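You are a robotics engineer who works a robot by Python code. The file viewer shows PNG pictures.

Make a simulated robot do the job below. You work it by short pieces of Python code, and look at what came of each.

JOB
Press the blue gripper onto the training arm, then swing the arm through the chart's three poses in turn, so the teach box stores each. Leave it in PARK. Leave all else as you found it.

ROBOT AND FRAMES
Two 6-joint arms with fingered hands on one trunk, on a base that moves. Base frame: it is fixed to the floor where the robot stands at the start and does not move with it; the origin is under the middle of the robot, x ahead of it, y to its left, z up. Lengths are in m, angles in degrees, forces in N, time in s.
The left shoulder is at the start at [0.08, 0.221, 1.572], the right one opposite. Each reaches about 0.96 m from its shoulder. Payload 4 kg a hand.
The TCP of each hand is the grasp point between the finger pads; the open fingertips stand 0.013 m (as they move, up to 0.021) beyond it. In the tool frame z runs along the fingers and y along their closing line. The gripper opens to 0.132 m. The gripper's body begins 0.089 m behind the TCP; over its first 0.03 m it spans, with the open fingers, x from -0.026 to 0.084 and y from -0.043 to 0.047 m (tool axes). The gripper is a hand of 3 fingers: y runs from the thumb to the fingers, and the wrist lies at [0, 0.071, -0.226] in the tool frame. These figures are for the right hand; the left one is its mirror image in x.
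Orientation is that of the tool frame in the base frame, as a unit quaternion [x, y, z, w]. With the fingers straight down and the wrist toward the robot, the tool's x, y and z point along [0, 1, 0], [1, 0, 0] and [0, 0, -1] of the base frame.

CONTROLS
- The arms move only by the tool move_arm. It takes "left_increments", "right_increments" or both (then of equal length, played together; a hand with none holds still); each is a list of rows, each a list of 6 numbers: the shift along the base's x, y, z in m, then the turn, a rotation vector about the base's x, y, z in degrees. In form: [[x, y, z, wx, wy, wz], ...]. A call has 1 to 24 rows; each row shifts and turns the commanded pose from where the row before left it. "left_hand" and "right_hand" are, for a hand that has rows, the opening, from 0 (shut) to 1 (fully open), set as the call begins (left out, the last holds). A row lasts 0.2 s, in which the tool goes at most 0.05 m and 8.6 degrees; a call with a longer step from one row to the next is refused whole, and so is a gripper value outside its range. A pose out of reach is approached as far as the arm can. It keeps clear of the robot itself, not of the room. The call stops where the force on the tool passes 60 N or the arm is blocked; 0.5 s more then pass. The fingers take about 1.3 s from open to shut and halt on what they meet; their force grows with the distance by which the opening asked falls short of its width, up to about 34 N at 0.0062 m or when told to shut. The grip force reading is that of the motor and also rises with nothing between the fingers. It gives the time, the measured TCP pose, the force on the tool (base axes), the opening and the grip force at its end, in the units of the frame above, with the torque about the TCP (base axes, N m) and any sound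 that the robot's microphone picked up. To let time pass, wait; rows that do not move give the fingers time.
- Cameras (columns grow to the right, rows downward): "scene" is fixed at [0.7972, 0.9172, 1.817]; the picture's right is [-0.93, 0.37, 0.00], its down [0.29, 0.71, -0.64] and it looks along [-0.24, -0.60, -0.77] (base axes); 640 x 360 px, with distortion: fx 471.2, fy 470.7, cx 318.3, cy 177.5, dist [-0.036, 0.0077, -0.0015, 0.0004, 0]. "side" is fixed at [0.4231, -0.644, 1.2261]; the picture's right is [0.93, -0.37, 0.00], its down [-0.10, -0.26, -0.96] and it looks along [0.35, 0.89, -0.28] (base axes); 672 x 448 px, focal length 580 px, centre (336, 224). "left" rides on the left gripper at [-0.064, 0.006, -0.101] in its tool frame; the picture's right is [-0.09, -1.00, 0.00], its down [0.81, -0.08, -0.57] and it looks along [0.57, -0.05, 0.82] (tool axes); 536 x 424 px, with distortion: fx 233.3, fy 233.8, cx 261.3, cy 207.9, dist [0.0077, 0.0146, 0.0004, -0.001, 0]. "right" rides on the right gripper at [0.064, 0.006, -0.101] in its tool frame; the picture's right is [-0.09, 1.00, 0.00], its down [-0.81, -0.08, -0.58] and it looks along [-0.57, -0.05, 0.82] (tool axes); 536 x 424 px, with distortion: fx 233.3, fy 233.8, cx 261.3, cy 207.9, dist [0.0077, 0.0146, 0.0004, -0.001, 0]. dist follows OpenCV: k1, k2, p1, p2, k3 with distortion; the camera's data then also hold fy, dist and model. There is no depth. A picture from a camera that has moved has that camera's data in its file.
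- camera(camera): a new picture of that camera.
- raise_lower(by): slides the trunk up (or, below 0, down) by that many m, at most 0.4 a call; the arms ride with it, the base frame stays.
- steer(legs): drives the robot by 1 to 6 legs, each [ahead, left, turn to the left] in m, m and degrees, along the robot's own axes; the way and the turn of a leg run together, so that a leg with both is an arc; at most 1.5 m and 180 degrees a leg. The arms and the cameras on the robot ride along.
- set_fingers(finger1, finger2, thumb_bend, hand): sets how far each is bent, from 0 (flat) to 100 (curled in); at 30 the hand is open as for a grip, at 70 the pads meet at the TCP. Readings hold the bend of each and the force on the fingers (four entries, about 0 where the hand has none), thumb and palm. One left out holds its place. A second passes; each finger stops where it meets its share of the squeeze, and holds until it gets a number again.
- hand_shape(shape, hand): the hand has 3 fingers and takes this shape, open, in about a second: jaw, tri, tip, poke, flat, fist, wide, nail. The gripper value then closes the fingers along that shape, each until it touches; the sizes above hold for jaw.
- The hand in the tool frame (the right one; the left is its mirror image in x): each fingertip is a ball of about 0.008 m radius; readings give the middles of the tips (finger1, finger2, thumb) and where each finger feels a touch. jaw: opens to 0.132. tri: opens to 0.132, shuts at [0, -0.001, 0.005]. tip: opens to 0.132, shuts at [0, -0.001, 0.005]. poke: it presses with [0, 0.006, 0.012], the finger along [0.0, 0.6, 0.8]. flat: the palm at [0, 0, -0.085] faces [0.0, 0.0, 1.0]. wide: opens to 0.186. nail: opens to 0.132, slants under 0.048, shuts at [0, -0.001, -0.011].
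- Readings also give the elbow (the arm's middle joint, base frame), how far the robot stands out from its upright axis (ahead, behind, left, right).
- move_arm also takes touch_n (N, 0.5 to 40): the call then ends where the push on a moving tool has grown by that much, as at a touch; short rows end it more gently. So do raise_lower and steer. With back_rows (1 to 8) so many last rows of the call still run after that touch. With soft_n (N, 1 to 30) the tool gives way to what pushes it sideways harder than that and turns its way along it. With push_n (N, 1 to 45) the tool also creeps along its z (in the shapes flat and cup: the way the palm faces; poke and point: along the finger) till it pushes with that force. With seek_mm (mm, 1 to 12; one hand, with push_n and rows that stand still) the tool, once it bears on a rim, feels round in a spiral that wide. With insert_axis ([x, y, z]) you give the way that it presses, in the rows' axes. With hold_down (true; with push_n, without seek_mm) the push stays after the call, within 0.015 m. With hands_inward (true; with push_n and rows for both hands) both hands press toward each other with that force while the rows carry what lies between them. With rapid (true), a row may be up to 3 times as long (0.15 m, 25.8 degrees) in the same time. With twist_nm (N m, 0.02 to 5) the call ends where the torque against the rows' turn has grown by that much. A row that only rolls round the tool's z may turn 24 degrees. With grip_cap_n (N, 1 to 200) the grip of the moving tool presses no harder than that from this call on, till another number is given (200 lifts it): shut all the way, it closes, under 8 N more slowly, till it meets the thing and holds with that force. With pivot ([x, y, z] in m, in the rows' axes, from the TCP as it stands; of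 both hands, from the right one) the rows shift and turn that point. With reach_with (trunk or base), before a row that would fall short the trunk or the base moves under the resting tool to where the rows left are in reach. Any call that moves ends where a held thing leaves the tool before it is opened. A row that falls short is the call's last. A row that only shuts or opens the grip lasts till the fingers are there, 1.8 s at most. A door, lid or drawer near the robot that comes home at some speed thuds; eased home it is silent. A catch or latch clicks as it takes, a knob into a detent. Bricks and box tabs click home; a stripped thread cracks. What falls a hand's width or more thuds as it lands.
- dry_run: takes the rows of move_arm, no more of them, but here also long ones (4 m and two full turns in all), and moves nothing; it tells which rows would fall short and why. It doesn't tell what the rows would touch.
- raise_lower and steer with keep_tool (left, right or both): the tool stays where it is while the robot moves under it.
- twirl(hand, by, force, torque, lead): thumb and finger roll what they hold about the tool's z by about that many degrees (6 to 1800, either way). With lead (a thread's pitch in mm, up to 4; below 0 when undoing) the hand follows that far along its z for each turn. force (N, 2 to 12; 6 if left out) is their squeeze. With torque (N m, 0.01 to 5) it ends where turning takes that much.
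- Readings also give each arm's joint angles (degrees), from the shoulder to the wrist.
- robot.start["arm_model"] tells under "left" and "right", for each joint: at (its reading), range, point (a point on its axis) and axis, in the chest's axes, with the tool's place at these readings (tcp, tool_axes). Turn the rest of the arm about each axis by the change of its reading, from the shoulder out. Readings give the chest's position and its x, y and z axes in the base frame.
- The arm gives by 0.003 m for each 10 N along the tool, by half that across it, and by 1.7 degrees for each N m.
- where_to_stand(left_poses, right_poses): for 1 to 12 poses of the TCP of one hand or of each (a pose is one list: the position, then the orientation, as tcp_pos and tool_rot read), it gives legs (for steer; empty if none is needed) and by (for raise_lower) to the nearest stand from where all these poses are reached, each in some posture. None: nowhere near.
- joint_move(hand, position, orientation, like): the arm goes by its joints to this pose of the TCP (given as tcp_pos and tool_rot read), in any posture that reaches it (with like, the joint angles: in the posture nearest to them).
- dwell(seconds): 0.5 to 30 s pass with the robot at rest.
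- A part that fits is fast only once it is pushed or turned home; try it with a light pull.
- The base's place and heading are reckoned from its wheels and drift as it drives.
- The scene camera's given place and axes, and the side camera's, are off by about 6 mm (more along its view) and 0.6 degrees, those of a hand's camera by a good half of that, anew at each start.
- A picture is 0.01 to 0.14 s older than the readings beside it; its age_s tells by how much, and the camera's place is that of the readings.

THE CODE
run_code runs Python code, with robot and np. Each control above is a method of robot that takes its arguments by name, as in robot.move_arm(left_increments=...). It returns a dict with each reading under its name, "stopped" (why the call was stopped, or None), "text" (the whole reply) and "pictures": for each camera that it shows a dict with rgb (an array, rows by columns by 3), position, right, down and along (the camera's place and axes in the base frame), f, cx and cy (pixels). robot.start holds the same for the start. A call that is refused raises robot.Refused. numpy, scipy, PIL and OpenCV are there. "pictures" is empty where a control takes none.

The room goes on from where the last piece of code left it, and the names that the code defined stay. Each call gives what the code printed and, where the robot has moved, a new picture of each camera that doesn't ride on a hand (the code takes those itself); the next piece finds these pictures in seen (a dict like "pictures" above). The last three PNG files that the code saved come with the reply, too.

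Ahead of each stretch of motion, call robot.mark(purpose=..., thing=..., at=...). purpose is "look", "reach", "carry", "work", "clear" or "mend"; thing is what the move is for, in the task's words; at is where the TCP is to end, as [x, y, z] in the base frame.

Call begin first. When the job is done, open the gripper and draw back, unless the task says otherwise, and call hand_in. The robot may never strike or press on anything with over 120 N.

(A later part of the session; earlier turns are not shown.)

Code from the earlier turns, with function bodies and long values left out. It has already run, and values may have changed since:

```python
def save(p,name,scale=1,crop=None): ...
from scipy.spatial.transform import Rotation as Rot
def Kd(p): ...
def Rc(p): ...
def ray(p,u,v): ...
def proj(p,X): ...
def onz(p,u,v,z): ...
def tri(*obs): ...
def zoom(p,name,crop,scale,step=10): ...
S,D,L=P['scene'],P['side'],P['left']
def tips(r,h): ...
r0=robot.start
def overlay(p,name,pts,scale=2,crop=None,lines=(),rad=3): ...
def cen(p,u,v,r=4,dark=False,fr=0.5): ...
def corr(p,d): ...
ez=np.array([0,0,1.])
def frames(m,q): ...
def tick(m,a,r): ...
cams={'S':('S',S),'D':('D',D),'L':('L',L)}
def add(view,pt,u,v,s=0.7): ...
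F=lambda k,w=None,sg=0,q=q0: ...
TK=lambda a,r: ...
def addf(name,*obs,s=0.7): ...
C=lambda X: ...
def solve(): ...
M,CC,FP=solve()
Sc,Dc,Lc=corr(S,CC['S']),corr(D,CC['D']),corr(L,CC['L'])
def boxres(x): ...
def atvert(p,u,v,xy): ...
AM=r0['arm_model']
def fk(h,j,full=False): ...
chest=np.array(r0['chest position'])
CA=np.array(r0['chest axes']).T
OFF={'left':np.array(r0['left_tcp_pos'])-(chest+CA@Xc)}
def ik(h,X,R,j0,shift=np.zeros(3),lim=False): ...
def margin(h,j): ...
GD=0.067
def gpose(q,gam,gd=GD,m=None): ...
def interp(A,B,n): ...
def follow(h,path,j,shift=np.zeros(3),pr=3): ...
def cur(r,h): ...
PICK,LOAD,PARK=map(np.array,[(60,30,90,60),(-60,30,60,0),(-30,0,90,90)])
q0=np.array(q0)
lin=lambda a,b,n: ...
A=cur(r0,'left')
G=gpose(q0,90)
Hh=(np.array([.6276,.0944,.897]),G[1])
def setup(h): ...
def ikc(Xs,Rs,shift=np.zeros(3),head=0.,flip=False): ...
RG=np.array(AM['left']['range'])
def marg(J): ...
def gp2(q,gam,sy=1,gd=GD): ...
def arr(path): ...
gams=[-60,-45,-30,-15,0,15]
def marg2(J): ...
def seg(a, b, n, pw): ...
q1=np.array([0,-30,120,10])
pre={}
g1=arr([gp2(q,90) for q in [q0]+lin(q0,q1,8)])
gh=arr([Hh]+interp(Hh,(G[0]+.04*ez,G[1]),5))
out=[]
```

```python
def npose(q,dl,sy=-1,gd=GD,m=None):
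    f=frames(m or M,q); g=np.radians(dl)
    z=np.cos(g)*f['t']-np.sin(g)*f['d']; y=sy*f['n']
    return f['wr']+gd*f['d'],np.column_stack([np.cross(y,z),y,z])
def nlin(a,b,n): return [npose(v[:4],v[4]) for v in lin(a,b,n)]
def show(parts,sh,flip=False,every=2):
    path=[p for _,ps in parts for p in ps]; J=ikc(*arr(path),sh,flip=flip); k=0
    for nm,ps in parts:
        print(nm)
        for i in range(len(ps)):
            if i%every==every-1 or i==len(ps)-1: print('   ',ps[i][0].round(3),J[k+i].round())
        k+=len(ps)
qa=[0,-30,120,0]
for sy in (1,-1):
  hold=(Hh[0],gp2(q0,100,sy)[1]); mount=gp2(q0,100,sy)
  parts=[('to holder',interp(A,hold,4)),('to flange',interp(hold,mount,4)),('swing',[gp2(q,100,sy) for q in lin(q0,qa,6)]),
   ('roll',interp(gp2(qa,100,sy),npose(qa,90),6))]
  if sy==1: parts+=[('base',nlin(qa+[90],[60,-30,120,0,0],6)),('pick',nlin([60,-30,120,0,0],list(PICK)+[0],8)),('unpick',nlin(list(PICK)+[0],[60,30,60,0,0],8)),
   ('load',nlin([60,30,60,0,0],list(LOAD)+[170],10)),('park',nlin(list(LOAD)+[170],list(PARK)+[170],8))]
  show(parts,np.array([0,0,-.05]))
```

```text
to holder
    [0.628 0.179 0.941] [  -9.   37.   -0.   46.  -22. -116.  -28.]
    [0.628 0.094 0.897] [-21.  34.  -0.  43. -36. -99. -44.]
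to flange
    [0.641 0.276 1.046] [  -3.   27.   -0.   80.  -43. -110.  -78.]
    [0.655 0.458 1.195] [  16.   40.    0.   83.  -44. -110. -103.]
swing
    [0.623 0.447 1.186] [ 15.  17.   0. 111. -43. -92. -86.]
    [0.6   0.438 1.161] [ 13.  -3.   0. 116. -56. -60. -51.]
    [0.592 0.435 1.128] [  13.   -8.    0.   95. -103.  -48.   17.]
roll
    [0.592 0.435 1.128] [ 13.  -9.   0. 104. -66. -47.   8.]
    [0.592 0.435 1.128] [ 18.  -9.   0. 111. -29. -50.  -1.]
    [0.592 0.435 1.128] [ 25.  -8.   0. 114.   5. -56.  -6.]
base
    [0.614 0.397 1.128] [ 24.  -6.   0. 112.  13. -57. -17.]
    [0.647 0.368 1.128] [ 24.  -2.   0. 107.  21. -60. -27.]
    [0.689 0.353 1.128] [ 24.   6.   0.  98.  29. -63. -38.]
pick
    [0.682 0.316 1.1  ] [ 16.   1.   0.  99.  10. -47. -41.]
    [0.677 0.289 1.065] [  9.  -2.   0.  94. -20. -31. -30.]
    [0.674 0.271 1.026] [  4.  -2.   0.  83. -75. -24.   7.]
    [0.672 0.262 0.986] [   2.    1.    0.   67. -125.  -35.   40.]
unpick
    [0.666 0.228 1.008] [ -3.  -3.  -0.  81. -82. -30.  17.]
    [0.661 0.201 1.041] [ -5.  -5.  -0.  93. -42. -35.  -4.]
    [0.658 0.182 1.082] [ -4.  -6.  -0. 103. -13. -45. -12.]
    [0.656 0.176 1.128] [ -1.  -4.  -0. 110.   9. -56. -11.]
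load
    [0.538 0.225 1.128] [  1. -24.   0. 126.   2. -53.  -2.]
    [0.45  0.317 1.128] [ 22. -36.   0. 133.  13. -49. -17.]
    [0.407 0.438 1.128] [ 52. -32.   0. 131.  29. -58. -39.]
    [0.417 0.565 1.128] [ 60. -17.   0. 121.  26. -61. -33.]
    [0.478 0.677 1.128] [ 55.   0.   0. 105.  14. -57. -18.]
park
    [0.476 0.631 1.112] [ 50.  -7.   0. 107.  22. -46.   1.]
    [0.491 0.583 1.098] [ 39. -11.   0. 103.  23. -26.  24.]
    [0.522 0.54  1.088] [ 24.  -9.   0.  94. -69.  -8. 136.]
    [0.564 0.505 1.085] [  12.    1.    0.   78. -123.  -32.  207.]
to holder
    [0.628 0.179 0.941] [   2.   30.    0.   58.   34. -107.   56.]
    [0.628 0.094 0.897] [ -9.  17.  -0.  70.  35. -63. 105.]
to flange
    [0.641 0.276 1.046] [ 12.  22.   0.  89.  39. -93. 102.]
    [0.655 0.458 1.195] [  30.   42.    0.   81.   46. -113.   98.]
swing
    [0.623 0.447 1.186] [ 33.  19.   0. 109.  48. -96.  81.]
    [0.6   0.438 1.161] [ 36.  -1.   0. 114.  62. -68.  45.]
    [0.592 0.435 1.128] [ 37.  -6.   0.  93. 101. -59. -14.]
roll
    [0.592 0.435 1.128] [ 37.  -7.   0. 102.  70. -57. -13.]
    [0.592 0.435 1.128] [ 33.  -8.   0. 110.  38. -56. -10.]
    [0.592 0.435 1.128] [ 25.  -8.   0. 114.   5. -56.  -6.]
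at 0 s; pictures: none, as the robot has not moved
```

```python
def ease(n,a=0.25):
    t=(np.arange(n)+.5)/n; v=np.minimum(1,np.minimum(t,1-t)/a*0.85+0.15); return np.cumsum(v)/v.sum()
def between(A,B,s):
    rv=Rot.from_matrix(B[1]@A[1].T).as_rotvec(); return (A[0]+(B[0]-A[0])*s,Rot.from_rotvec(rv*s).as_matrix()@A[1])
def line(A,B,n): return [between(A,B,s) for s in ease(n)]
def rows(A,path):
    out=[]
    for B in path:
        out.append([float(x) for x in np.r_[B[0]-A[0],np.degrees(Rot.from_matrix(B[1]@A[1].T).as_rotvec())]]); A=B
    return out
def mx(rw): a=np.array(rw); return np.linalg.norm(a[:,:3],axis=1).max().round(4),np.linalg.norm(a[:,3:],axis=1).max().round(1)
G1=105
Rh=gp2(q0,G1)[1]
box=np.array([.6276,.0944,.894])
hover=(box-0.075*Rh[:,2],Rh)
AR=cur(r0,'right'); BR=(np.array([.35,-.29,.94]),Rot.from_euler('y',-35,degrees=True).as_matrix()@AR[1])
rl=rows(A,line(A,hover,12)); rr=rows(AR,line(AR,BR,12)); print(mx(rl),mx(rr))
print(ikc(*arr(line(A,hover,12)+[(box,Rh)])).round())
print(robot.dry_run(left_increments=rl,right_increments=rr)['text'])
print(robot.dry_run(left_increments=rl+rows(hover,line(hover,(box,Rh),4)))['text'])
j,e=ik('right',*BR,AM['right']['at']); print(j,e); pts=fk('right',j,True)[2]@CA.T+chest
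print(pts,proj(Dc,[BR[0],BR[0]+.08*BR[1][:,1],BR[0]-.13*BR[1][:,2]]))
print('teach box',onz(Dc,335,333,.854),tri((Sc,143,110),(Dc,551,310)),tri((Sc,186,169),(Dc,383,253)))
```

```text
(np.float64(0.0188), np.float64(7.6)) (np.float64(0.0309), np.float64(3.7))
[[   3.   45.    0.   31.   -4. -116.   -6.]
 [   1.   43.    0.   34.   -6. -116.   -8.]
 [  -1.   41.   -0.   39.  -10. -117.  -12.]
 [  -4.   38.   -0.   43.  -14. -117.  -17.]
 [  -7.   36.   -0.   46.  -18. -116.  -21.]
 [ -10.   34.   -0.   49.  -22. -115.  -26.]
 [ -13.   32.   -0.   52.  -26. -113.  -30.]
 [ -16.   31.   -0.   54.  -30. -111.  -34.]
 [ -19.   29.   -0.   56.  -33. -109.  -38.]
 [ -22.   28.   -0.   57.  -36. -106.  -41.]
 [ -23.   27.   -0.   58.  -38. -105.  -43.]
 [ -24.   26.   -0.   58.  -38. -104.  -44.]
 [ -23.   40.   -0.   22.  -38.  -85.  -31.]]
left hand would fall short: row 3 (row 3: joint 5 at its end (1 is at the shoulder); short by 0.008 m and 3.0 degrees; another posture of the arm reaches the last pose; with reach_with the robot looks for a place from which the rows are in reach)
right hand would fall short: row 1, 2, 3, 4, 5, 6, 7, 8, 9, 10, 11, 12 (row 1: joint 5 at its end (1 is at the shoulder); short by 0.008 m and 1.0 degrees; another posture of the arm reaches the last pose; with reach_with the robot looks for a place from which the rows are in reach)
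left fingertips at the last pose, as now bent (base frame): [[0.621, 0.014, 0.961], [0.643, 0.022, 0.967], [0.582, 0.158, 0.965]]
right fingertips at the last pose, as now bent (base frame): [[0.411, -0.279, 0.98], [0.411, -0.303, 0.98], [0.288, -0.291, 0.895]]
left hand would fall short: row 3 (row 3: joint 5 at its end (1 is at the shoulder); short by 0.008 m and 3.0 degrees; another posture of the arm reaches the last pose; with reach_with the robot looks for a place from which the rows are in reach)
left fingertips at the last pose, as now bent (base frame): [[0.639, 0.021, 0.888], [0.661, 0.029, 0.895], [0.6, 0.165, 0.892]]
[ 19.8504 -26.383    0.     114.184   -1.667  -92.5933 -19.9155] 3.8677386719954134e-07
[[ 0.0784 -0.2216  1.6754]
 [ 0.0784 -0.2216  1.5718]
 [ 0.0314 -0.2046  1.471 ]
 [-0.0463 -0.1765  1.219 ]
 [ 0.0551 -0.2131  1.1767]
 [ 0.2737 -0.2921  1.1679]
 [ 0.2675 -0.292   1.0982]] [[  21.6236  521.6352]
 [ 123.8519  436.1653]
 [-163.1828  399.3072]]
teach box [0.6924 0.0365 0.854 ] (array([ 0.8685, -0.1762,  0.9511]), [0.0, 0.0]) (array([0.796 , 0.0851, 0.9453]), [0.0082, 0.0082])
at 0 s; pictures: scene, side
```

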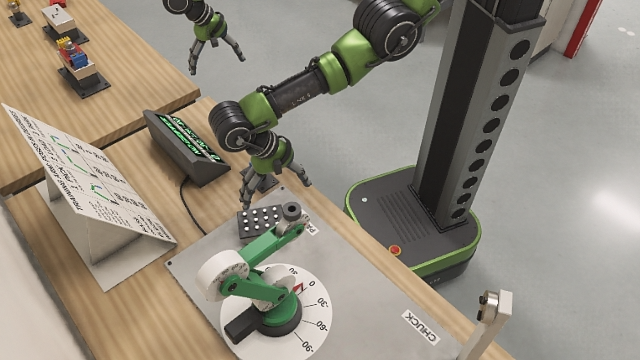

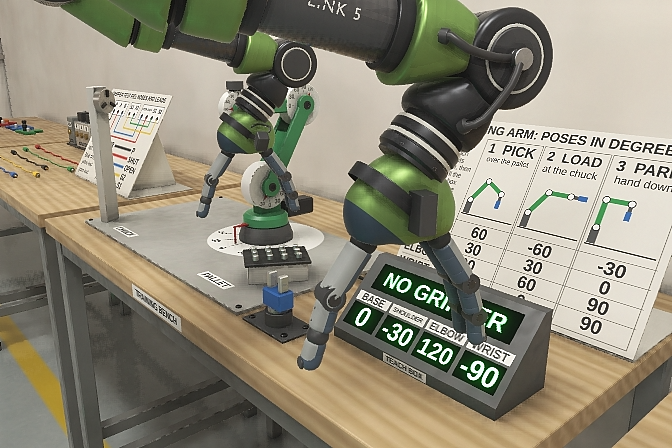

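```python
def line2(A,B,sp,sr): return [(between(A,B,a)[0],between(A,B,b)[1]) for a,b in zip(sp,sr)]
n=12; s=ease(n)
pl=[(X,Rot.from_euler('y',-7*np.sin(np.pi*a**.7),degrees=True).as_matrix()@R) for (X,R),a in zip(line(A,hover,n),s)]
pr=line2(AR,BR,s**1.25,1-(1-s)**2.2)
rl=rows(A,pl); rr=rows(AR,pr); print(mx(rl),mx(rr))
print(ikc(*arr(pl)).round()[:,5])
print(robot.dry_run(left_increments=rl,right_increments=rr)['text'])
```

```text
(np.float64(0.0188), np.float64(7.8)) (np.float64(0.0361), np.float64(5.9))
[-117. -117. -117. -116. -114. -113. -111. -110. -108. -106. -104. -104.]
left hand would fall short: row 2, 3 (row 2: joint 5 at its end (1 is at the shoulder); short by 0.006 m and 3.0 degrees; another posture of the arm reaches the last pose; with reach_with the robot looks for a place from which the rows are in reach)
right hand would fall short: row 1, 2, 3, 4, 5, 6, 7, 8, 9, 10, 11, 12 (row 1: joint 5 at its end (1 is at the shoulder); short by 0.004 m and 2.0 degrees; another posture of the arm reaches the last pose; with reach_with the robot looks for a place from which the rows are in reach)
left fingertips at the last pose, as now bent (base frame): [[0.621, 0.014, 0.961], [0.643, 0.022, 0.967], [0.582, 0.158, 0.965]]
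right fingertips at the last pose, as now bent (base frame): [[0.411, -0.279, 0.98], [0.411, -0.303, 0.98], [0.288, -0.291, 0.895]]
at 0 s; pictures: scene, side
```

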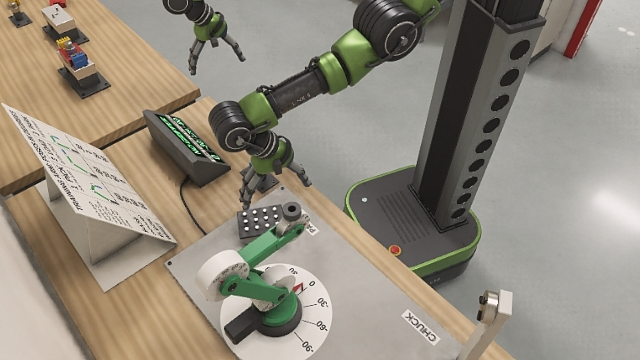

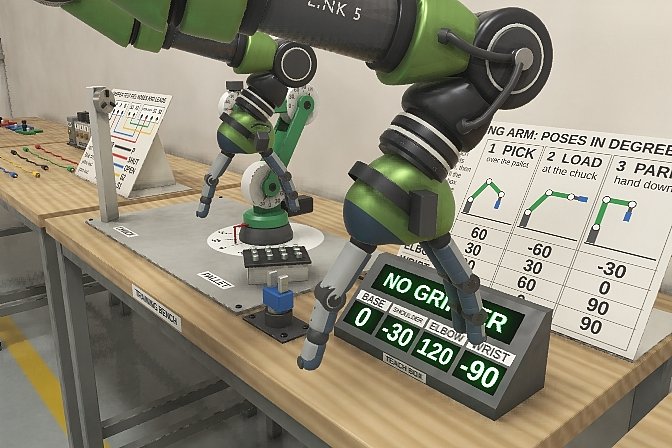

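```python
def fkw(h,j,shift=np.zeros(3)):
    x,r=fk(h,j); U,_,V=np.linalg.svd(CA@r); return chest+CA@x+OFF[h]+shift,U@V
def jpath(h,Aa,B,j0,n,shift=np.zeros(3),jend=None):
    j0,_=ik(h,*Aa,j0,shift); j1,e=ik(h,*B,j0 if jend is None else jend,shift)
    ps=[fkw(h,j0+(j1-j0)*s,shift) for s in ease(n)]; ps[-1]=B; return ps,j1
pl,jl=jpath('left',A,hover,AM['left']['at'],12); pr,jr=jpath('right',AR,BR,AM['right']['at'],12)
rl=rows(A,pl); rr=rows(AR,pr); print(mx(rl),mx(rr)); print(arr(pl)[0],arr(pr)[0])
print(robot.dry_run(left_increments=rl,right_increments=rr)['text'])
```

```text
(np.float64(0.0201), np.float64(7.7)) (np.float64(0.0376), np.float64(3.8))
[[0.6301 0.2579 0.9832]
 [0.632  0.2469 0.9795]
 [0.6342 0.2302 0.9747]
 [0.6354 0.2107 0.97  ]
 [0.6353 0.1913 0.9665]
 [0.6338 0.172  0.964 ]
 [0.6309 0.1531 0.9625]
 [0.6268 0.1346 0.9621]
 [0.6214 0.1168 0.9628]
 [0.6158 0.1021 0.9642]
 [0.6116 0.0926 0.9656]
 [0.6093 0.0879 0.9664]] [[ 0.6292 -0.2531  0.9837]
 [ 0.619  -0.2606  0.9637]
 [ 0.6007 -0.2708  0.9374]
 [ 0.5751 -0.281   0.9128]
 [ 0.5456 -0.289   0.895 ]
 [ 0.5133 -0.2946  0.8846]
 [ 0.4791 -0.2978  0.8818]
 [ 0.4438 -0.2986  0.8868]
 [ 0.4084 -0.2971  0.8997]
 [ 0.3787 -0.2942  0.9169]
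 [ 0.3595 -0.2915  0.9316]
 [ 0.35   -0.29    0.94  ]]
every row is in reach
left fingertips at the last pose, as now bent (base frame): [[0.621, 0.014, 0.961], [0.643, 0.022, 0.967], [0.582, 0.159, 0.965]]
right fingertips at the last pose, as now bent (base frame): [[0.411, -0.279, 0.98], [0.411, -0.303, 0.98], [0.288, -0.291, 0.895]]
at 0 s; pictures: scene, side
```

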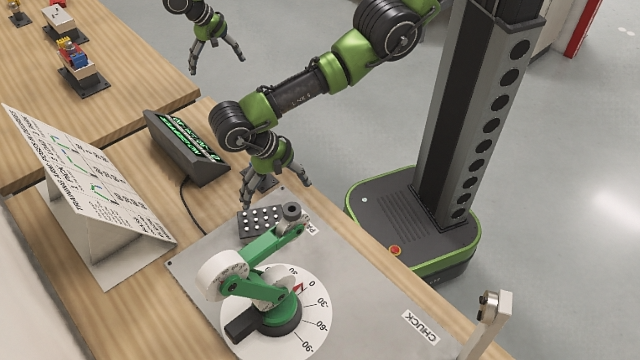

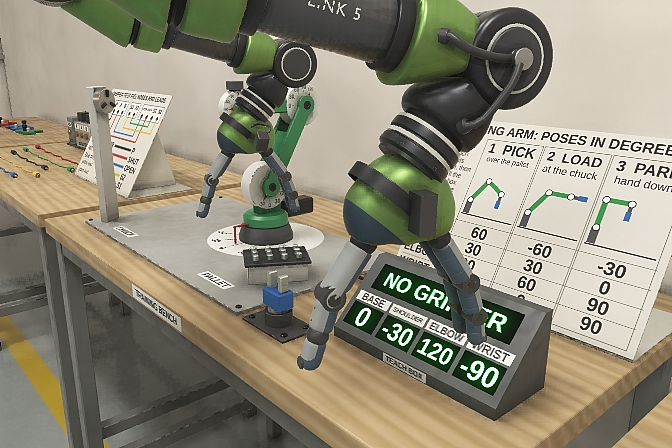

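```python
def rep(r,h='left'):
    X,R=cur(r,h)
    print('t',r['clock'],'stopped',r['stopped'],'pos',X,'F',r[h+'_ft_force'],'T',r[h+'_ft_torque'],'open',r[h+'_opening'],'grip',r[h+'_finger_force'])
    print('  J',r[h+'_joint angles'],'ff',r[h+'_finger forces'],'tips',r[h+'_fingertips'],'chest',r['chest position'])
    for l in r['text'].split('\n'):
        if not l.startswith(('left_','right_','chest','trunk','robot x','stands','clock')) or 'touch' in l: print('  >',l)
def snap(c='left'): return robot.camera(camera=c)['pictures'][c]
robot.mark(purpose='reach',thing='blue gripper',at=[float(x) for x in box])
r=robot.move_arm(left_increments=rl,right_increments=rr,left_hand=0.55); rep(r); r1=r
CMD=hover
L1=snap(); S1=snap('scene'); D1=snap('side')
save(L1,'a.png',2); save(D1,'b.png',2)
```

```text
t 3.7 stopped None pos [0.6048 0.0886 0.9702] F [0.5, 0.0, -0.2] T [0.01, 0.04, 0.0] open 0.0728 grip 0.0
  J [-23.9, 26.3, 0.0, 59.4, -38.2, -104.0, -44.2] ff [0.1, 0.0, 0.0, 0.0, 0.1, 0.0] tips [[-0.0124, 0.0438, 0.0047], [0.012, 0.044, 0.0047], [-0.0002, -0.0443, 0.0045]] chest [0.0041, -0.002, 1.5715]
  > left joints allow a turn about the tool's z of: [120.0, -220.0]
  > right joints allow a turn about the tool's z of: [0.0, -130.0]
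at 4 s; pictures: scene, side, a.png, b.png
```

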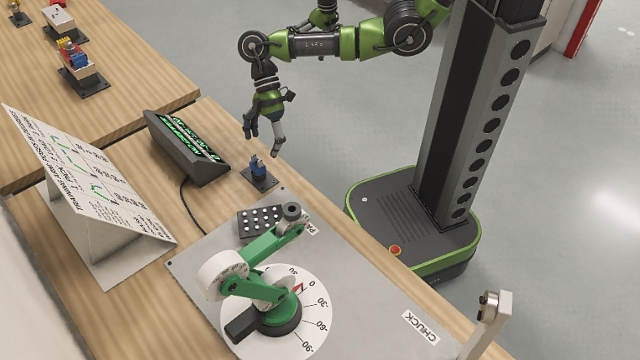

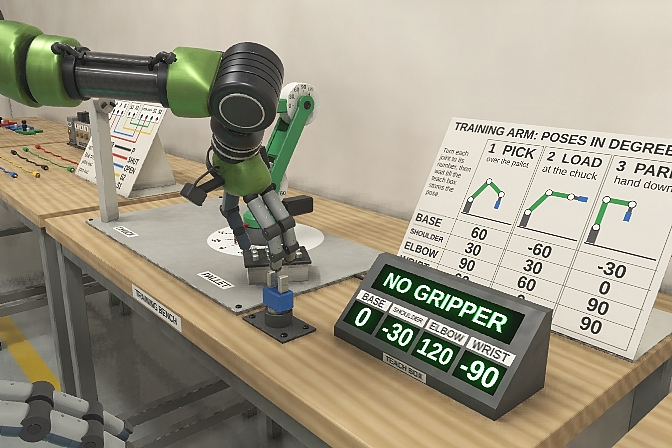

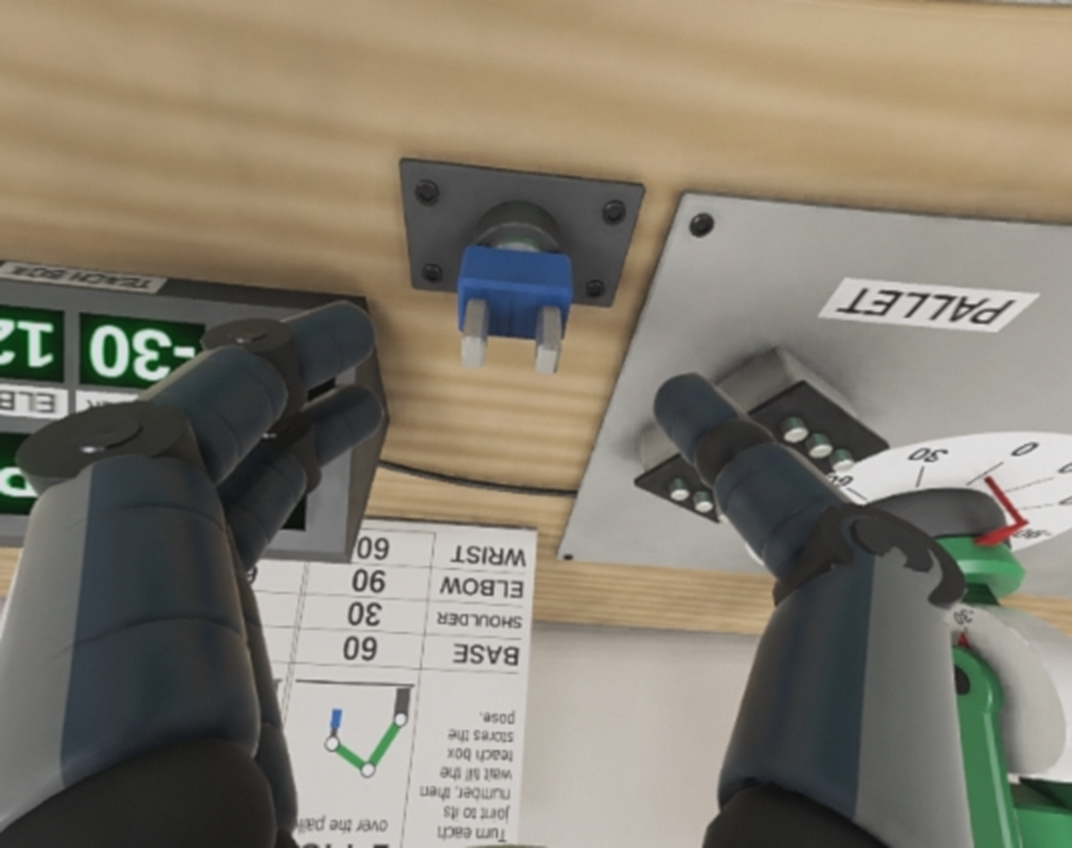

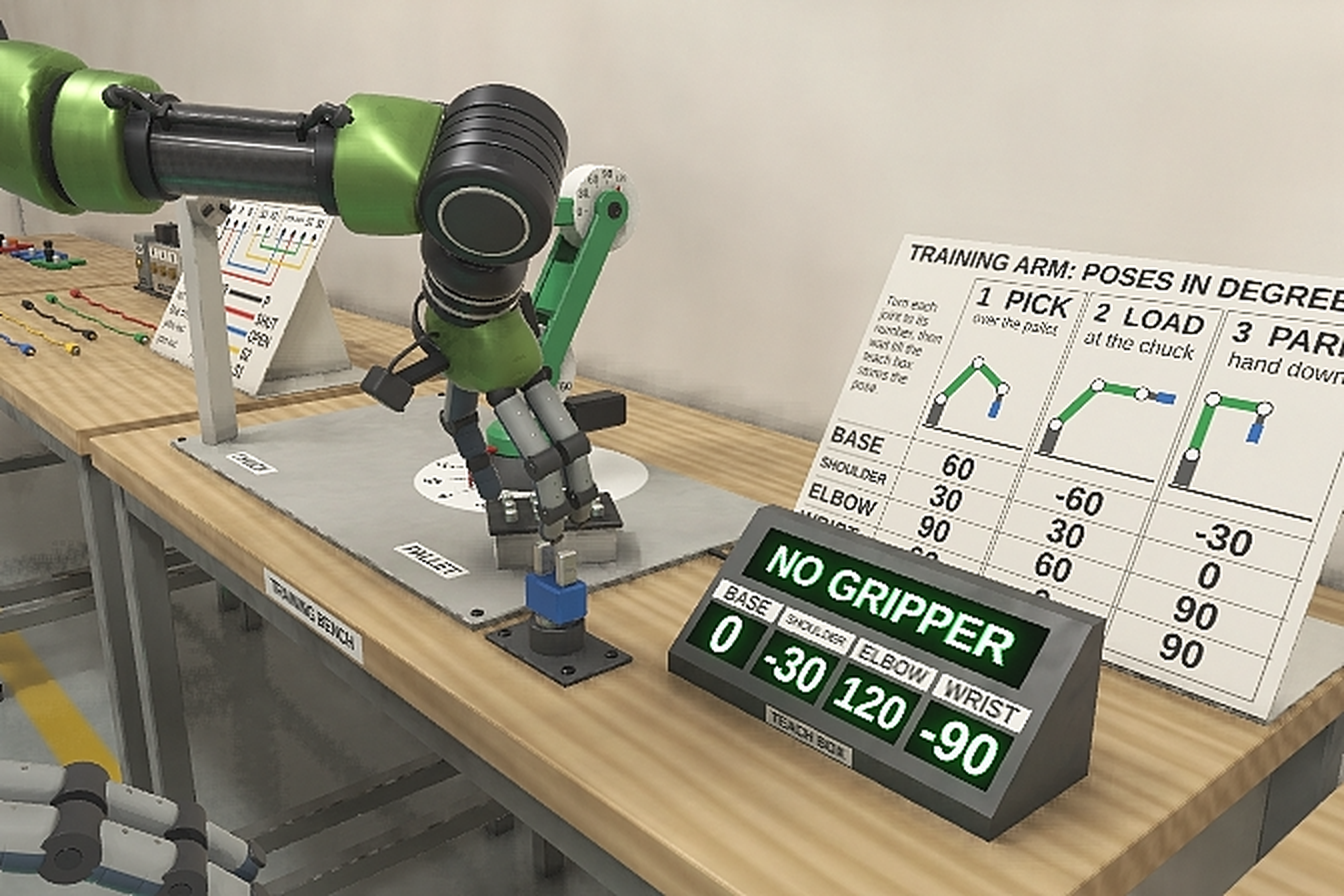

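```python
X1,R1=cur(r1,'left'); print('rot err',np.degrees(Rot.from_matrix(R1@Rh.T).as_rotvec()))
xc,rc=fk('left',r1['left_joint angles']); print('OFF',X1-(np.array(r1['chest position'])+np.array(r1['chest axes']).T@xc), np.degrees(Rot.from_matrix(R1@(np.array(r1['chest axes']).T@rc).T).as_rotvec()))
print('cam in tool',R1.T@(L1['position']-X1),A[1].T@(L['position']-A[0]))
zoom(L1,'a.png',(190,70,370,200),6,10)
zoom(S1,'b.png',(230,110,300,200),11,5)
zoom(D1,'c.png',(235,240,325,350),9,5)
```

```text
rot err [-0.1814  0.0406  0.2282]
OFF [ 0.0018  0.0021 -0.0018] [-0.0254  0.2583  0.0589]
cam in tool [-0.0634  0.0081 -0.1006] [-0.0643  0.0054 -0.1009]
at 4 s; pictures: a.png, b.png, c.png
```

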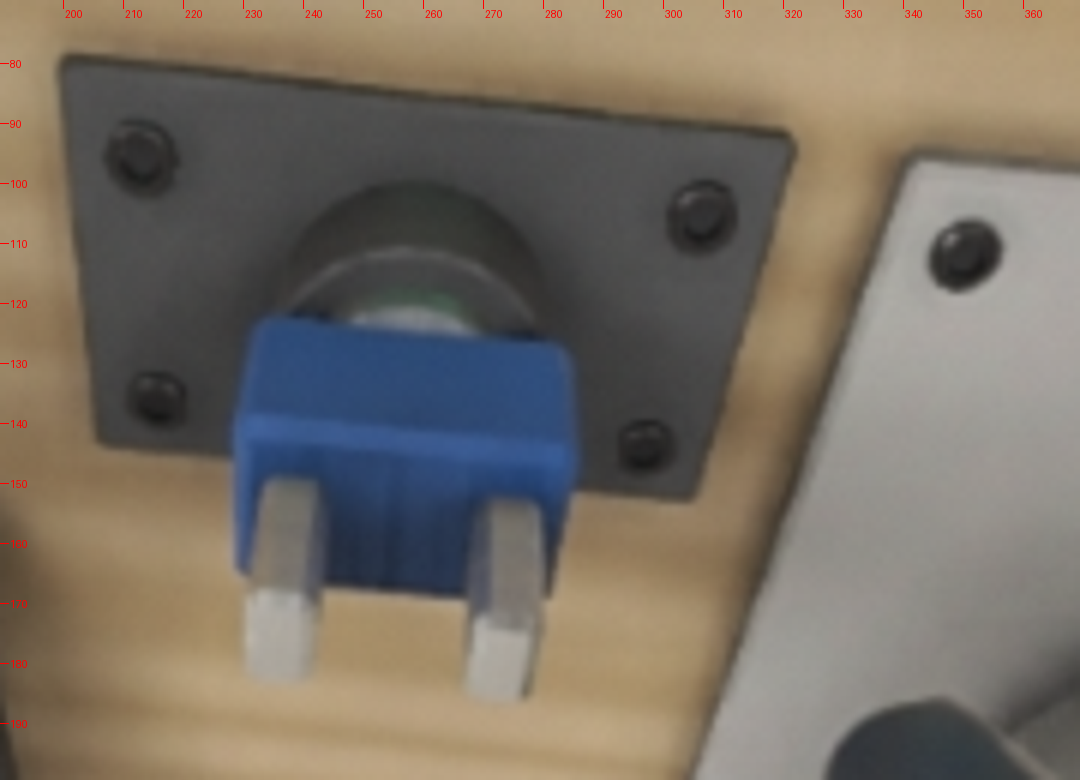

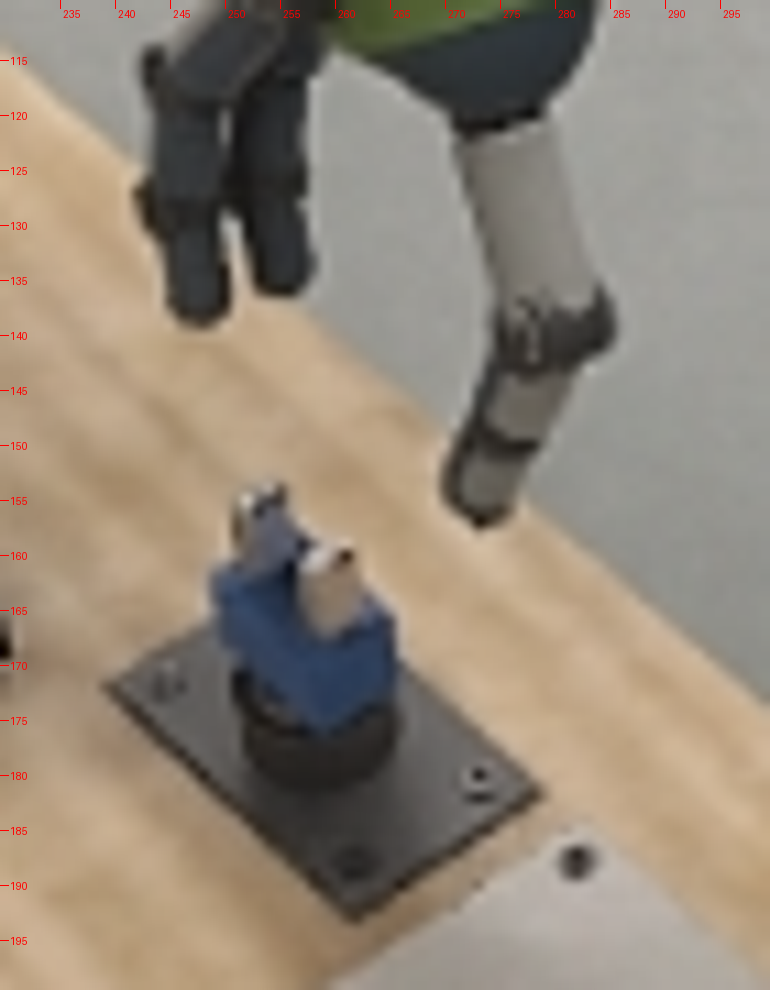

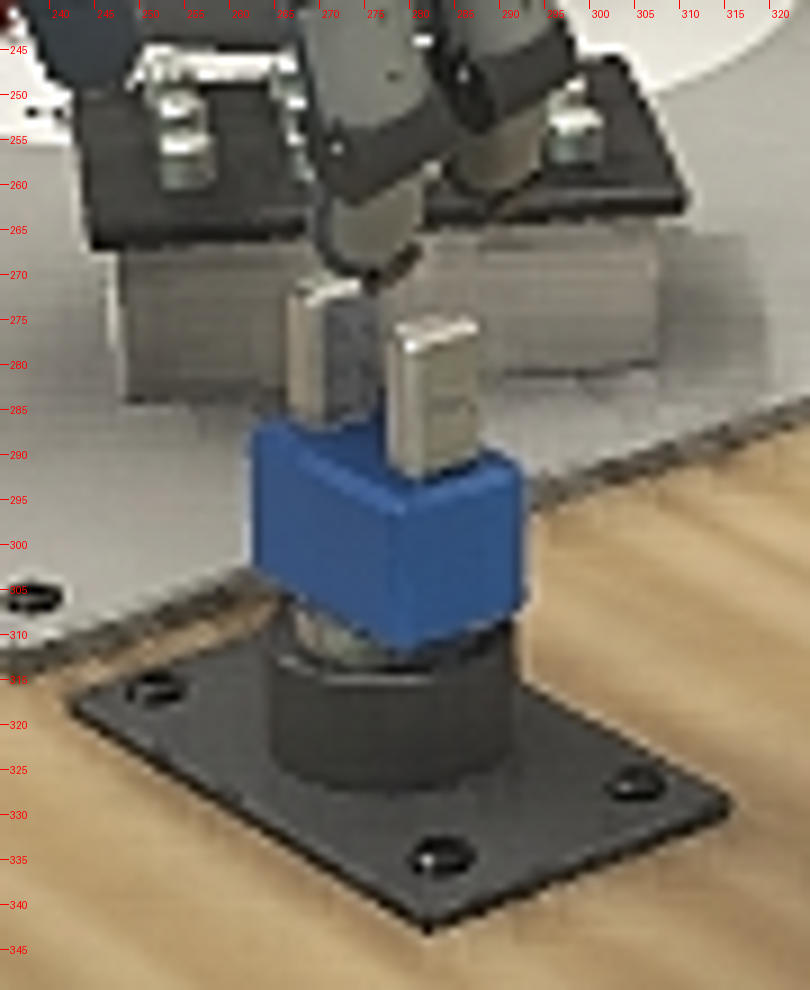

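```python
def look():
    r=robot.camera(camera='left'); return r,r['pictures']['left']
r,L1=look(); X1,R1=cur(r,'left'); print(X1,R1.T@(L1['position']-X1),np.degrees(Rot.from_matrix(R1@Rh.T).as_rotvec()),r['left_joint angles'],r['robot x, y, heading']); r1=r
cams['L1']=('L',L1)
addf('sNL',('L1',306.3,105.5)); addf('sFR',('L1',215.3,135.7)); addf('sNR',('L1',213,95.5),('D',283.5,334.7)); addf('sFL',('L1',297,143.5),('S',261.7,188))
addf('NR',('L1',350.2,112)); addf('FR',('L1',*cen(L1,283.5,278,3,True)),('S',*cen(S,169.3,263,3,True)))
addf('jR',('L1',236,175.3),('D',282.7,276),('S',253,155)); addf('jL',('L1',272.5,179.8),('D',271.7,271),('S',259.5,160.3))
addf('ptr',('L1',511.5,261),s=1.5)
T1=tips(r,'left')
add('S',C(T1[2]),273,154,1); add('S',C(T1[0]),254.8,133.3,1); add('S',C(T1[1]),247.3,136,1)
add('D',C(T1[0]),275.3,264.3,1.2); add('D',C(T1[1]),289,256.3,1.2)
M,CC,FP=solve()
print({k:v for k,v in FP.items() if 'peg' not in k})
jc=(FP['jR']+FP['jL'])/2; d=FP['jL']-FP['jR']; print('jaws',jc,np.degrees(np.arctan2(d[1],d[0]))-90,np.linalg.norm(d)); print('stand',sum(FP[k] for k in ['sNL','sNR','sFL','sFR'])/4)
print(frames(M,q0)['fl'])
def boxlines(c,R,h=(.012,.02,.012)):
    v=lambda a,b,e:c+R@(np.array([a,b,e])*h); Ls=[]
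    for a in (-1,1):
        for b in (-1,1): Ls+=[[v(a,b,-1),v(a,b,1)],[v(a,-1,b),v(a,1,b)],[v(-1,a,b),v(1,a,b)]]
    return Ls
Sc,Dc=corr(S1,CC['S']),corr(D1,CC['D']); L1c=corr(L1,CC['L'])
bc=np.array([jc[0],jc[1],jc[2]-.036])
overlay(L1c,'a.png',T1,4,(150,70,380,240),boxlines(bc,frames(M,q0)['R']))
overlay(Dc,'b.png',T1,8,(235,240,325,350),boxlines(bc,frames(M,q0)['R']))
```

```text
Traceback (most recent call last):
  File "code20", line 4, in <module>
    r,L1=look(); X1,R1=cur(r,'left'); print(X1,R1.T@(L1['position']-X1),np.degrees(Rot.from_matrix(R1@Rh.T).as_rotvec()),r['left_joint angles'],r['robot x, y, heading']); r1=r
                       ~~~^^^^^^^^^^
  File "code8", line 34, in cur
    def cur(r,h): return np.array(r[h+'_tcp_pos']),Rot.from_quat(r[h+'_tool_rot']).as_matrix()
                                  ~^^^^^^^^^^^^^^
KeyError: 'left_tcp_pos'
at 4 s; pictures: none, as the robot has not moved
```

```python
print(r['text']); print(L1['position'],Rc(L1))
Rm=Rc(L)@A[1]; print(Rm, Rc(L1)@R1); 
U,_,V=np.linalg.svd(Rm+Rc(L1)@R1); Rm=U@V; pm=np.array([-.064,.006,-.101])
def toolof(p):
    U,_,V=np.linalg.svd(Rc(p).T@Rm); R=U@V; return np.asarray(p['position'])-R@pm,R
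print(toolof(L1)[0],X1,toolof(L)[0],A[0])
cams['L1']=('L',L1)
addf('sNL',('L1',306.3,105.5)); addf('sFR',('L1',215.3,135.7)); addf('sNR',('L1',213,95.5),('D',283.5,334.7)); addf('sFL',('L1',297,143.5),('S',261.7,188))
addf('NR',('L1',350.2,112)); addf('FR',('L1',*cen(L1,283.5,278,3,True)),('S',*cen(S,169.3,263,3,True)))
addf('jR',('L1',236,175.3),('D',282.7,276),('S',253,155)); addf('jL',('L1',272.5,179.8),('D',271.7,271),('S',259.5,160.3))
addf('ptr',('L1',511.5,261),s=1.5)
X1,R1=toolof(L1); T1=X1+np.array(r1['left_fingertips'])@R1.T
add('S',C(T1[2]),273,154,1); add('S',C(T1[0]),254.8,133.3,1); add('S',C(T1[1]),247.3,136,1)
add('D',C(T1[0]),275.3,264.3,1.2); add('D',C(T1[1]),289,256.3,1.2)
M,CC,FP=solve()
print({k:v for k,v in FP.items() if 'peg' not in k})
jc=(FP['jR']+FP['jL'])/2; d=FP['jL']-FP['jR']; print('jaws',jc,np.degrees(np.arctan2(d[1],d[0]))-90,np.linalg.norm(d)); print('stand',sum(FP[k] for k in ['sNL','sNR','sFL','sFR'])/4)
print(frames(M,q0)['fl'])
def boxlines(c,R,h=(.012,.02,.012)):
    v=lambda a,b,e:c+R@(np.array([a,b,e])*h); Ls=[]
    for a in (-1,1):
        for b in (-1,1): Ls+=[[v(a,b,-1),v(a,b,1)],[v(a,-1,b),v(a,1,b)],[v(-1,a,b),v(1,a,b)]]
    return Ls
Sc,Dc=corr(S1,CC['S']),corr(D1,CC['D']); L1c=corr(L1,CC['L'])
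bc=np.array([jc[0],jc[1],jc[2]-.036])
overlay(L1c,'a.png',T1,4,(150,70,380,240),boxlines(bc,frames(M,q0)['R']))
overlay(Dc,'b.png',T1,8,(235,240,325,350),boxlines(bc,frames(M,q0)['R']))
```

```text
taken
[0.5255 0.0516 1.0511] [[-0.4204  0.9071 -0.0242]
 [ 0.5757  0.2873  0.7656]
 [ 0.7013  0.3078 -0.6429]]
[[-0.093  -0.9957 -0.0003]
 [ 0.8138 -0.0759 -0.5762]
 [ 0.5738 -0.0537  0.8173]] [[-0.0902 -0.996  -0.0018]
 [ 0.8145 -0.0728 -0.5757]
 [ 0.5732 -0.0533  0.8176]]
[0.6061 0.0868 0.9699] [0.6048 0.0886 0.9702] [0.6282 0.2632 0.9851] [0.6289 0.2635 0.9852]
{'bx': (np.float64(0.7111), np.float64(0.001)), 'by': (np.float64(0.4772), np.float64(0.0012)), 'zs': (np.float64(0.9719), np.float64(0.0012)), 'psi': (np.float64(19.6562), np.float64(0.342)), 'L1': (np.float64(0.1795), np.float64(0.0016)), 'L2': (np.float64(0.1504), np.float64(0.0013)), 'L3': (np.float64(0.0496), np.float64(0.0016)), 'w1': (np.float64(0.0276), np.float64(0.0009)), 'w2': (np.float64(0.0157), np.float64(0.0017)), 'z0': (np.float64(0.8603), np.float64(0.0012)), 'ri': (np.float64(0.0593), np.float64(0.0005)), 'ro': (np.float64(0.0883), np.float64(0.0006))}
{'S': array([ 0.001 , -0.0001,  0.001 , -0.0107, -0.0071, -0.001 ]), 'D': array([0.0011, 0.0007, 0.0014, 0.0003, 0.0008, 0.0048]), 'L': array([ 0.0007, -0.001 , -0.0006, -0.0028, -0.0016,  0.0018])}
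rms 0.2998465209545129 []
{'NR': array([0.5836, 0.1569, 0.8607]), 'NL': array([0.3714, 0.7476, 0.8607]), 'FL': array([0.6888, 0.8604, 0.8608]), 'sNL': array([0.5958, 0.1218, 0.8576]), 'sFR': array([0.6573, 0.061 , 0.8576]), 'ptr': array([0.6396, 0.4516, 0.8976]), 'sNR': array([0.622 , 0.0485, 0.8576]), 'sFL': array([0.6318, 0.1348, 0.8564]), 'FR': array([0.9021, 0.2713, 0.8607]), 'jR': array([0.6315, 0.0793, 0.9299]), 'jL': array([0.6231, 0.1034, 0.9307])}
jaws [0.6273 0.0914 0.9303] 19.24452440278982 0.025572434286696193
stand [0.6267 0.0915 0.8573]
[0.654  0.4568 1.177 ]
at 4 s; pictures: a.png, b.png
```

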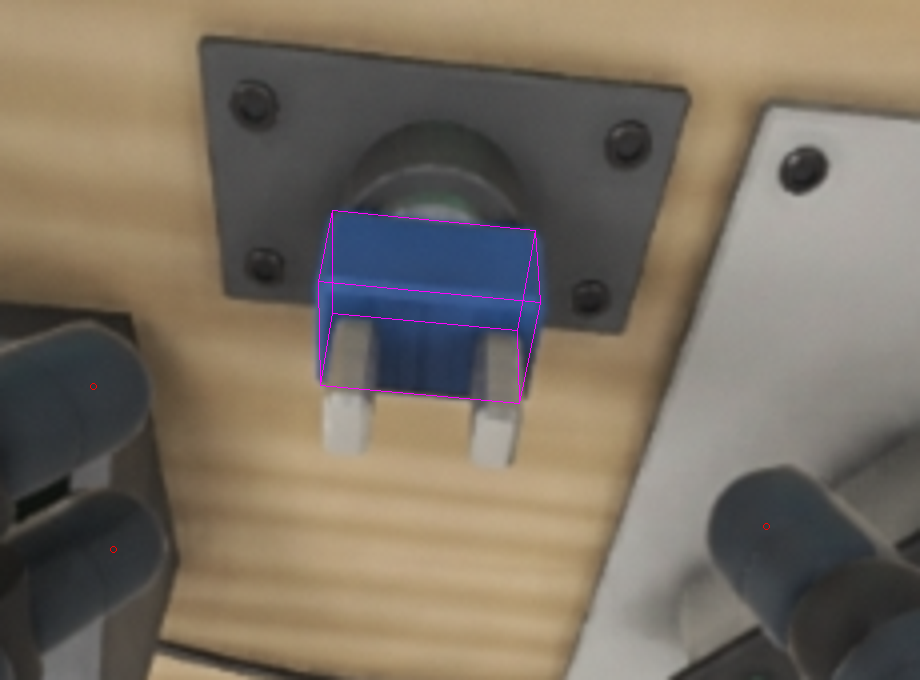

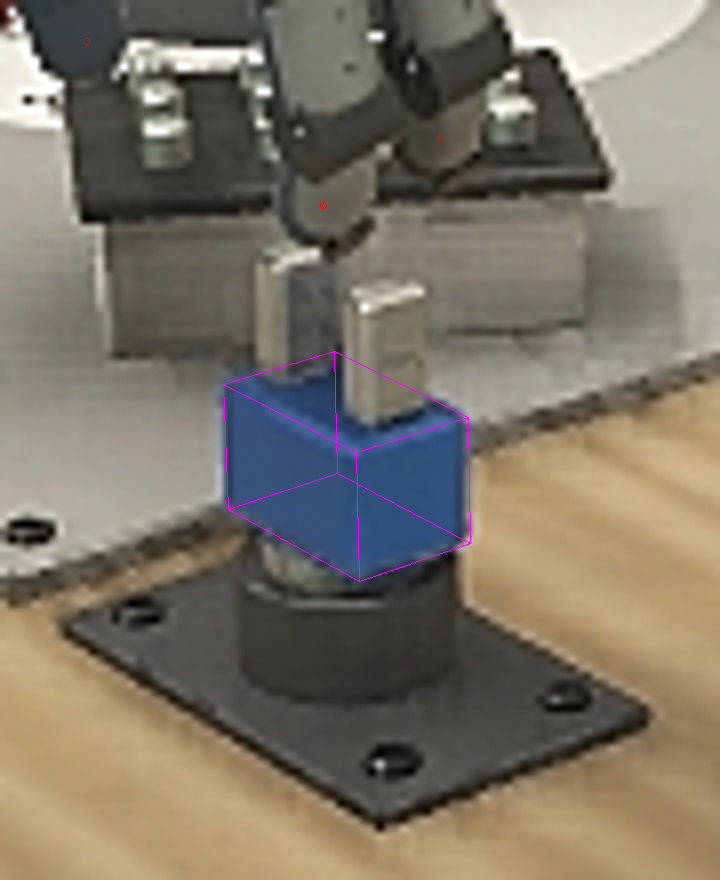

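```python
bc=np.array([.627,.0914,.8943])
Rh=gp2(q0,G1)[1]
CMD=(np.array([.6057,.0873,.970]),hover[1])
def go(path,**kw):
    global CMD
    rw=rows(CMD,path); r=robot.move_arm(left_increments=rw,**kw); CMD=path[-1]; rep(r)
    X,R=cur(r,'left'); print('  err',X-CMD[0],np.degrees(Rot.from_matrix(R@CMD[1].T).as_rotvec()).round(2)); return r
tgt=(bc+.0008*ez-.0047*Rh[:,2],Rh)
r=go(line(CMD,tgt,6))
L2=snap(); print(toolof(L2)[0]-CMD[0])
overlay(corr(L2,CC['L']),'a.png',tips(r,'left'),2,None,boxlines(bc,frames(M,q0)['R']))
D2=snap('side'); overlay(corr(D2,CC['D']),'b.png',tips(r,'left'),8,(235,240,325,350),boxlines(bc,frames(M,q0)['R']))
```

```text
t 5.4 stopped None pos [0.6261 0.091  0.8975] F [0.5, -0.7, -0.3] T [0.03, 0.0, 0.03] open 0.0728 grip 0.1
  J [-22.7, 40.5, 0.0, 21.5, -37.5, -84.6, -30.6] ff [0.0, 0.0, 0.0, 0.0, 0.0, 0.0] tips [[-0.0124, 0.0438, 0.0047], [0.012, 0.044, 0.0047], [-0.0002, -0.0443, 0.0045]] chest [0.0035, -0.0008, 1.5709]
  > left joints allow a turn about the tool's z of: [120.0, 0.0]
  err [ 0.0002  0.     -0.0021] [-0.16 -0.07  0.18]
[ 0.0002 -0.0016 -0.0009]
at 5 s; pictures: scene, side, a.png, b.png
```

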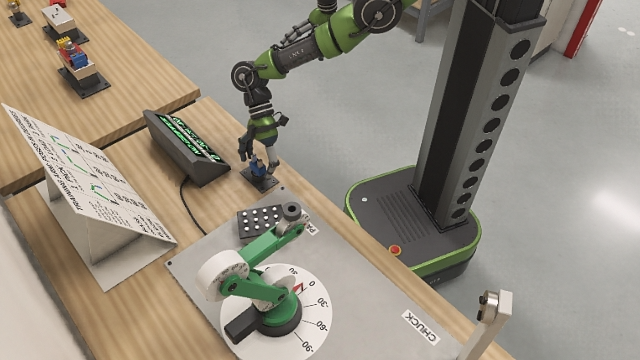

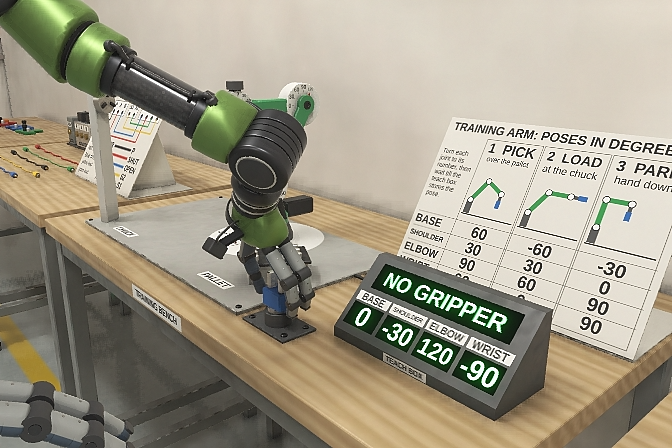

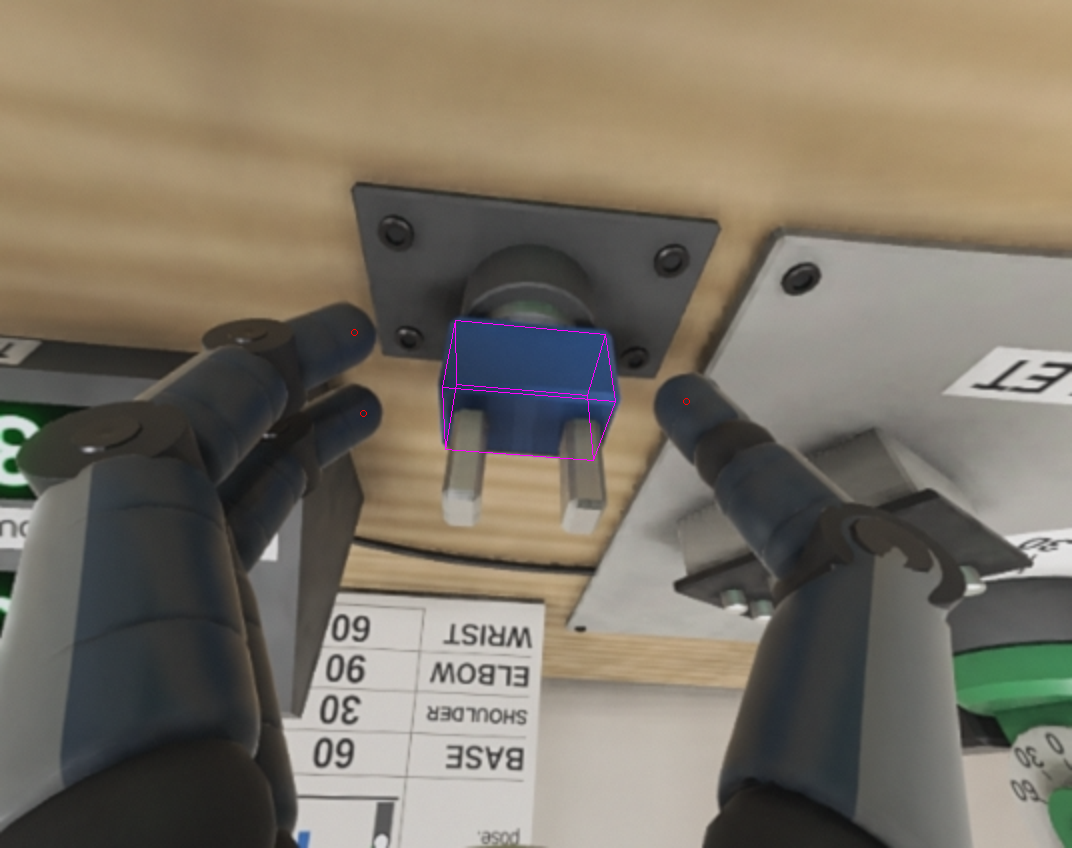

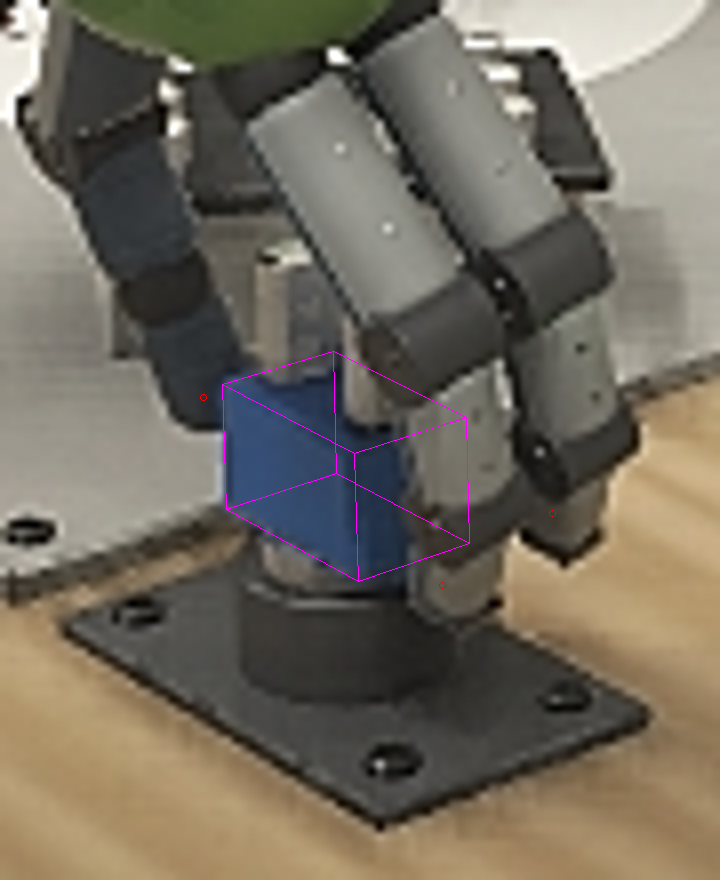

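```python
r=go([CMD],left_hand=0.23)
L3=snap(); overlay(corr(L3,CC['L']),'a.png',tips(r,'left'),4,(150,110,380,290),boxlines(bc,frames(M,q0)['R']))
```

```text
t 7.2 stopped None pos [0.6258 0.0913 0.8979] F [-0.7, 1.4, 0.3] T [0.05, 0.0, -0.03] open 0.0394 grip 33.6
  J [-22.7, 40.5, 0.0, 21.6, -37.5, -84.7, -30.6] ff [14.4, 15.5, 0.0, 0.1, 32.3, 0.1] tips [[-0.0118, 0.027, 0.0053], [0.0118, 0.0271, 0.0049], [0.0003, -0.0266, 0.002]] chest [0.0034, -0.0007, 1.5722]
  > left_touch: [[-0.0119, 0.0221, 0.0043], [0.0117, 0.0224, 0.0036], [0.0002, -0.02, 0.0032]]
  > left joints allow a turn about the tool's z of: [120.0, 0.0]
  err [-0.0001  0.0003 -0.0017] [-0.17  0.04  0.07]
at 7 s; pictures: scene, side, a.png
```

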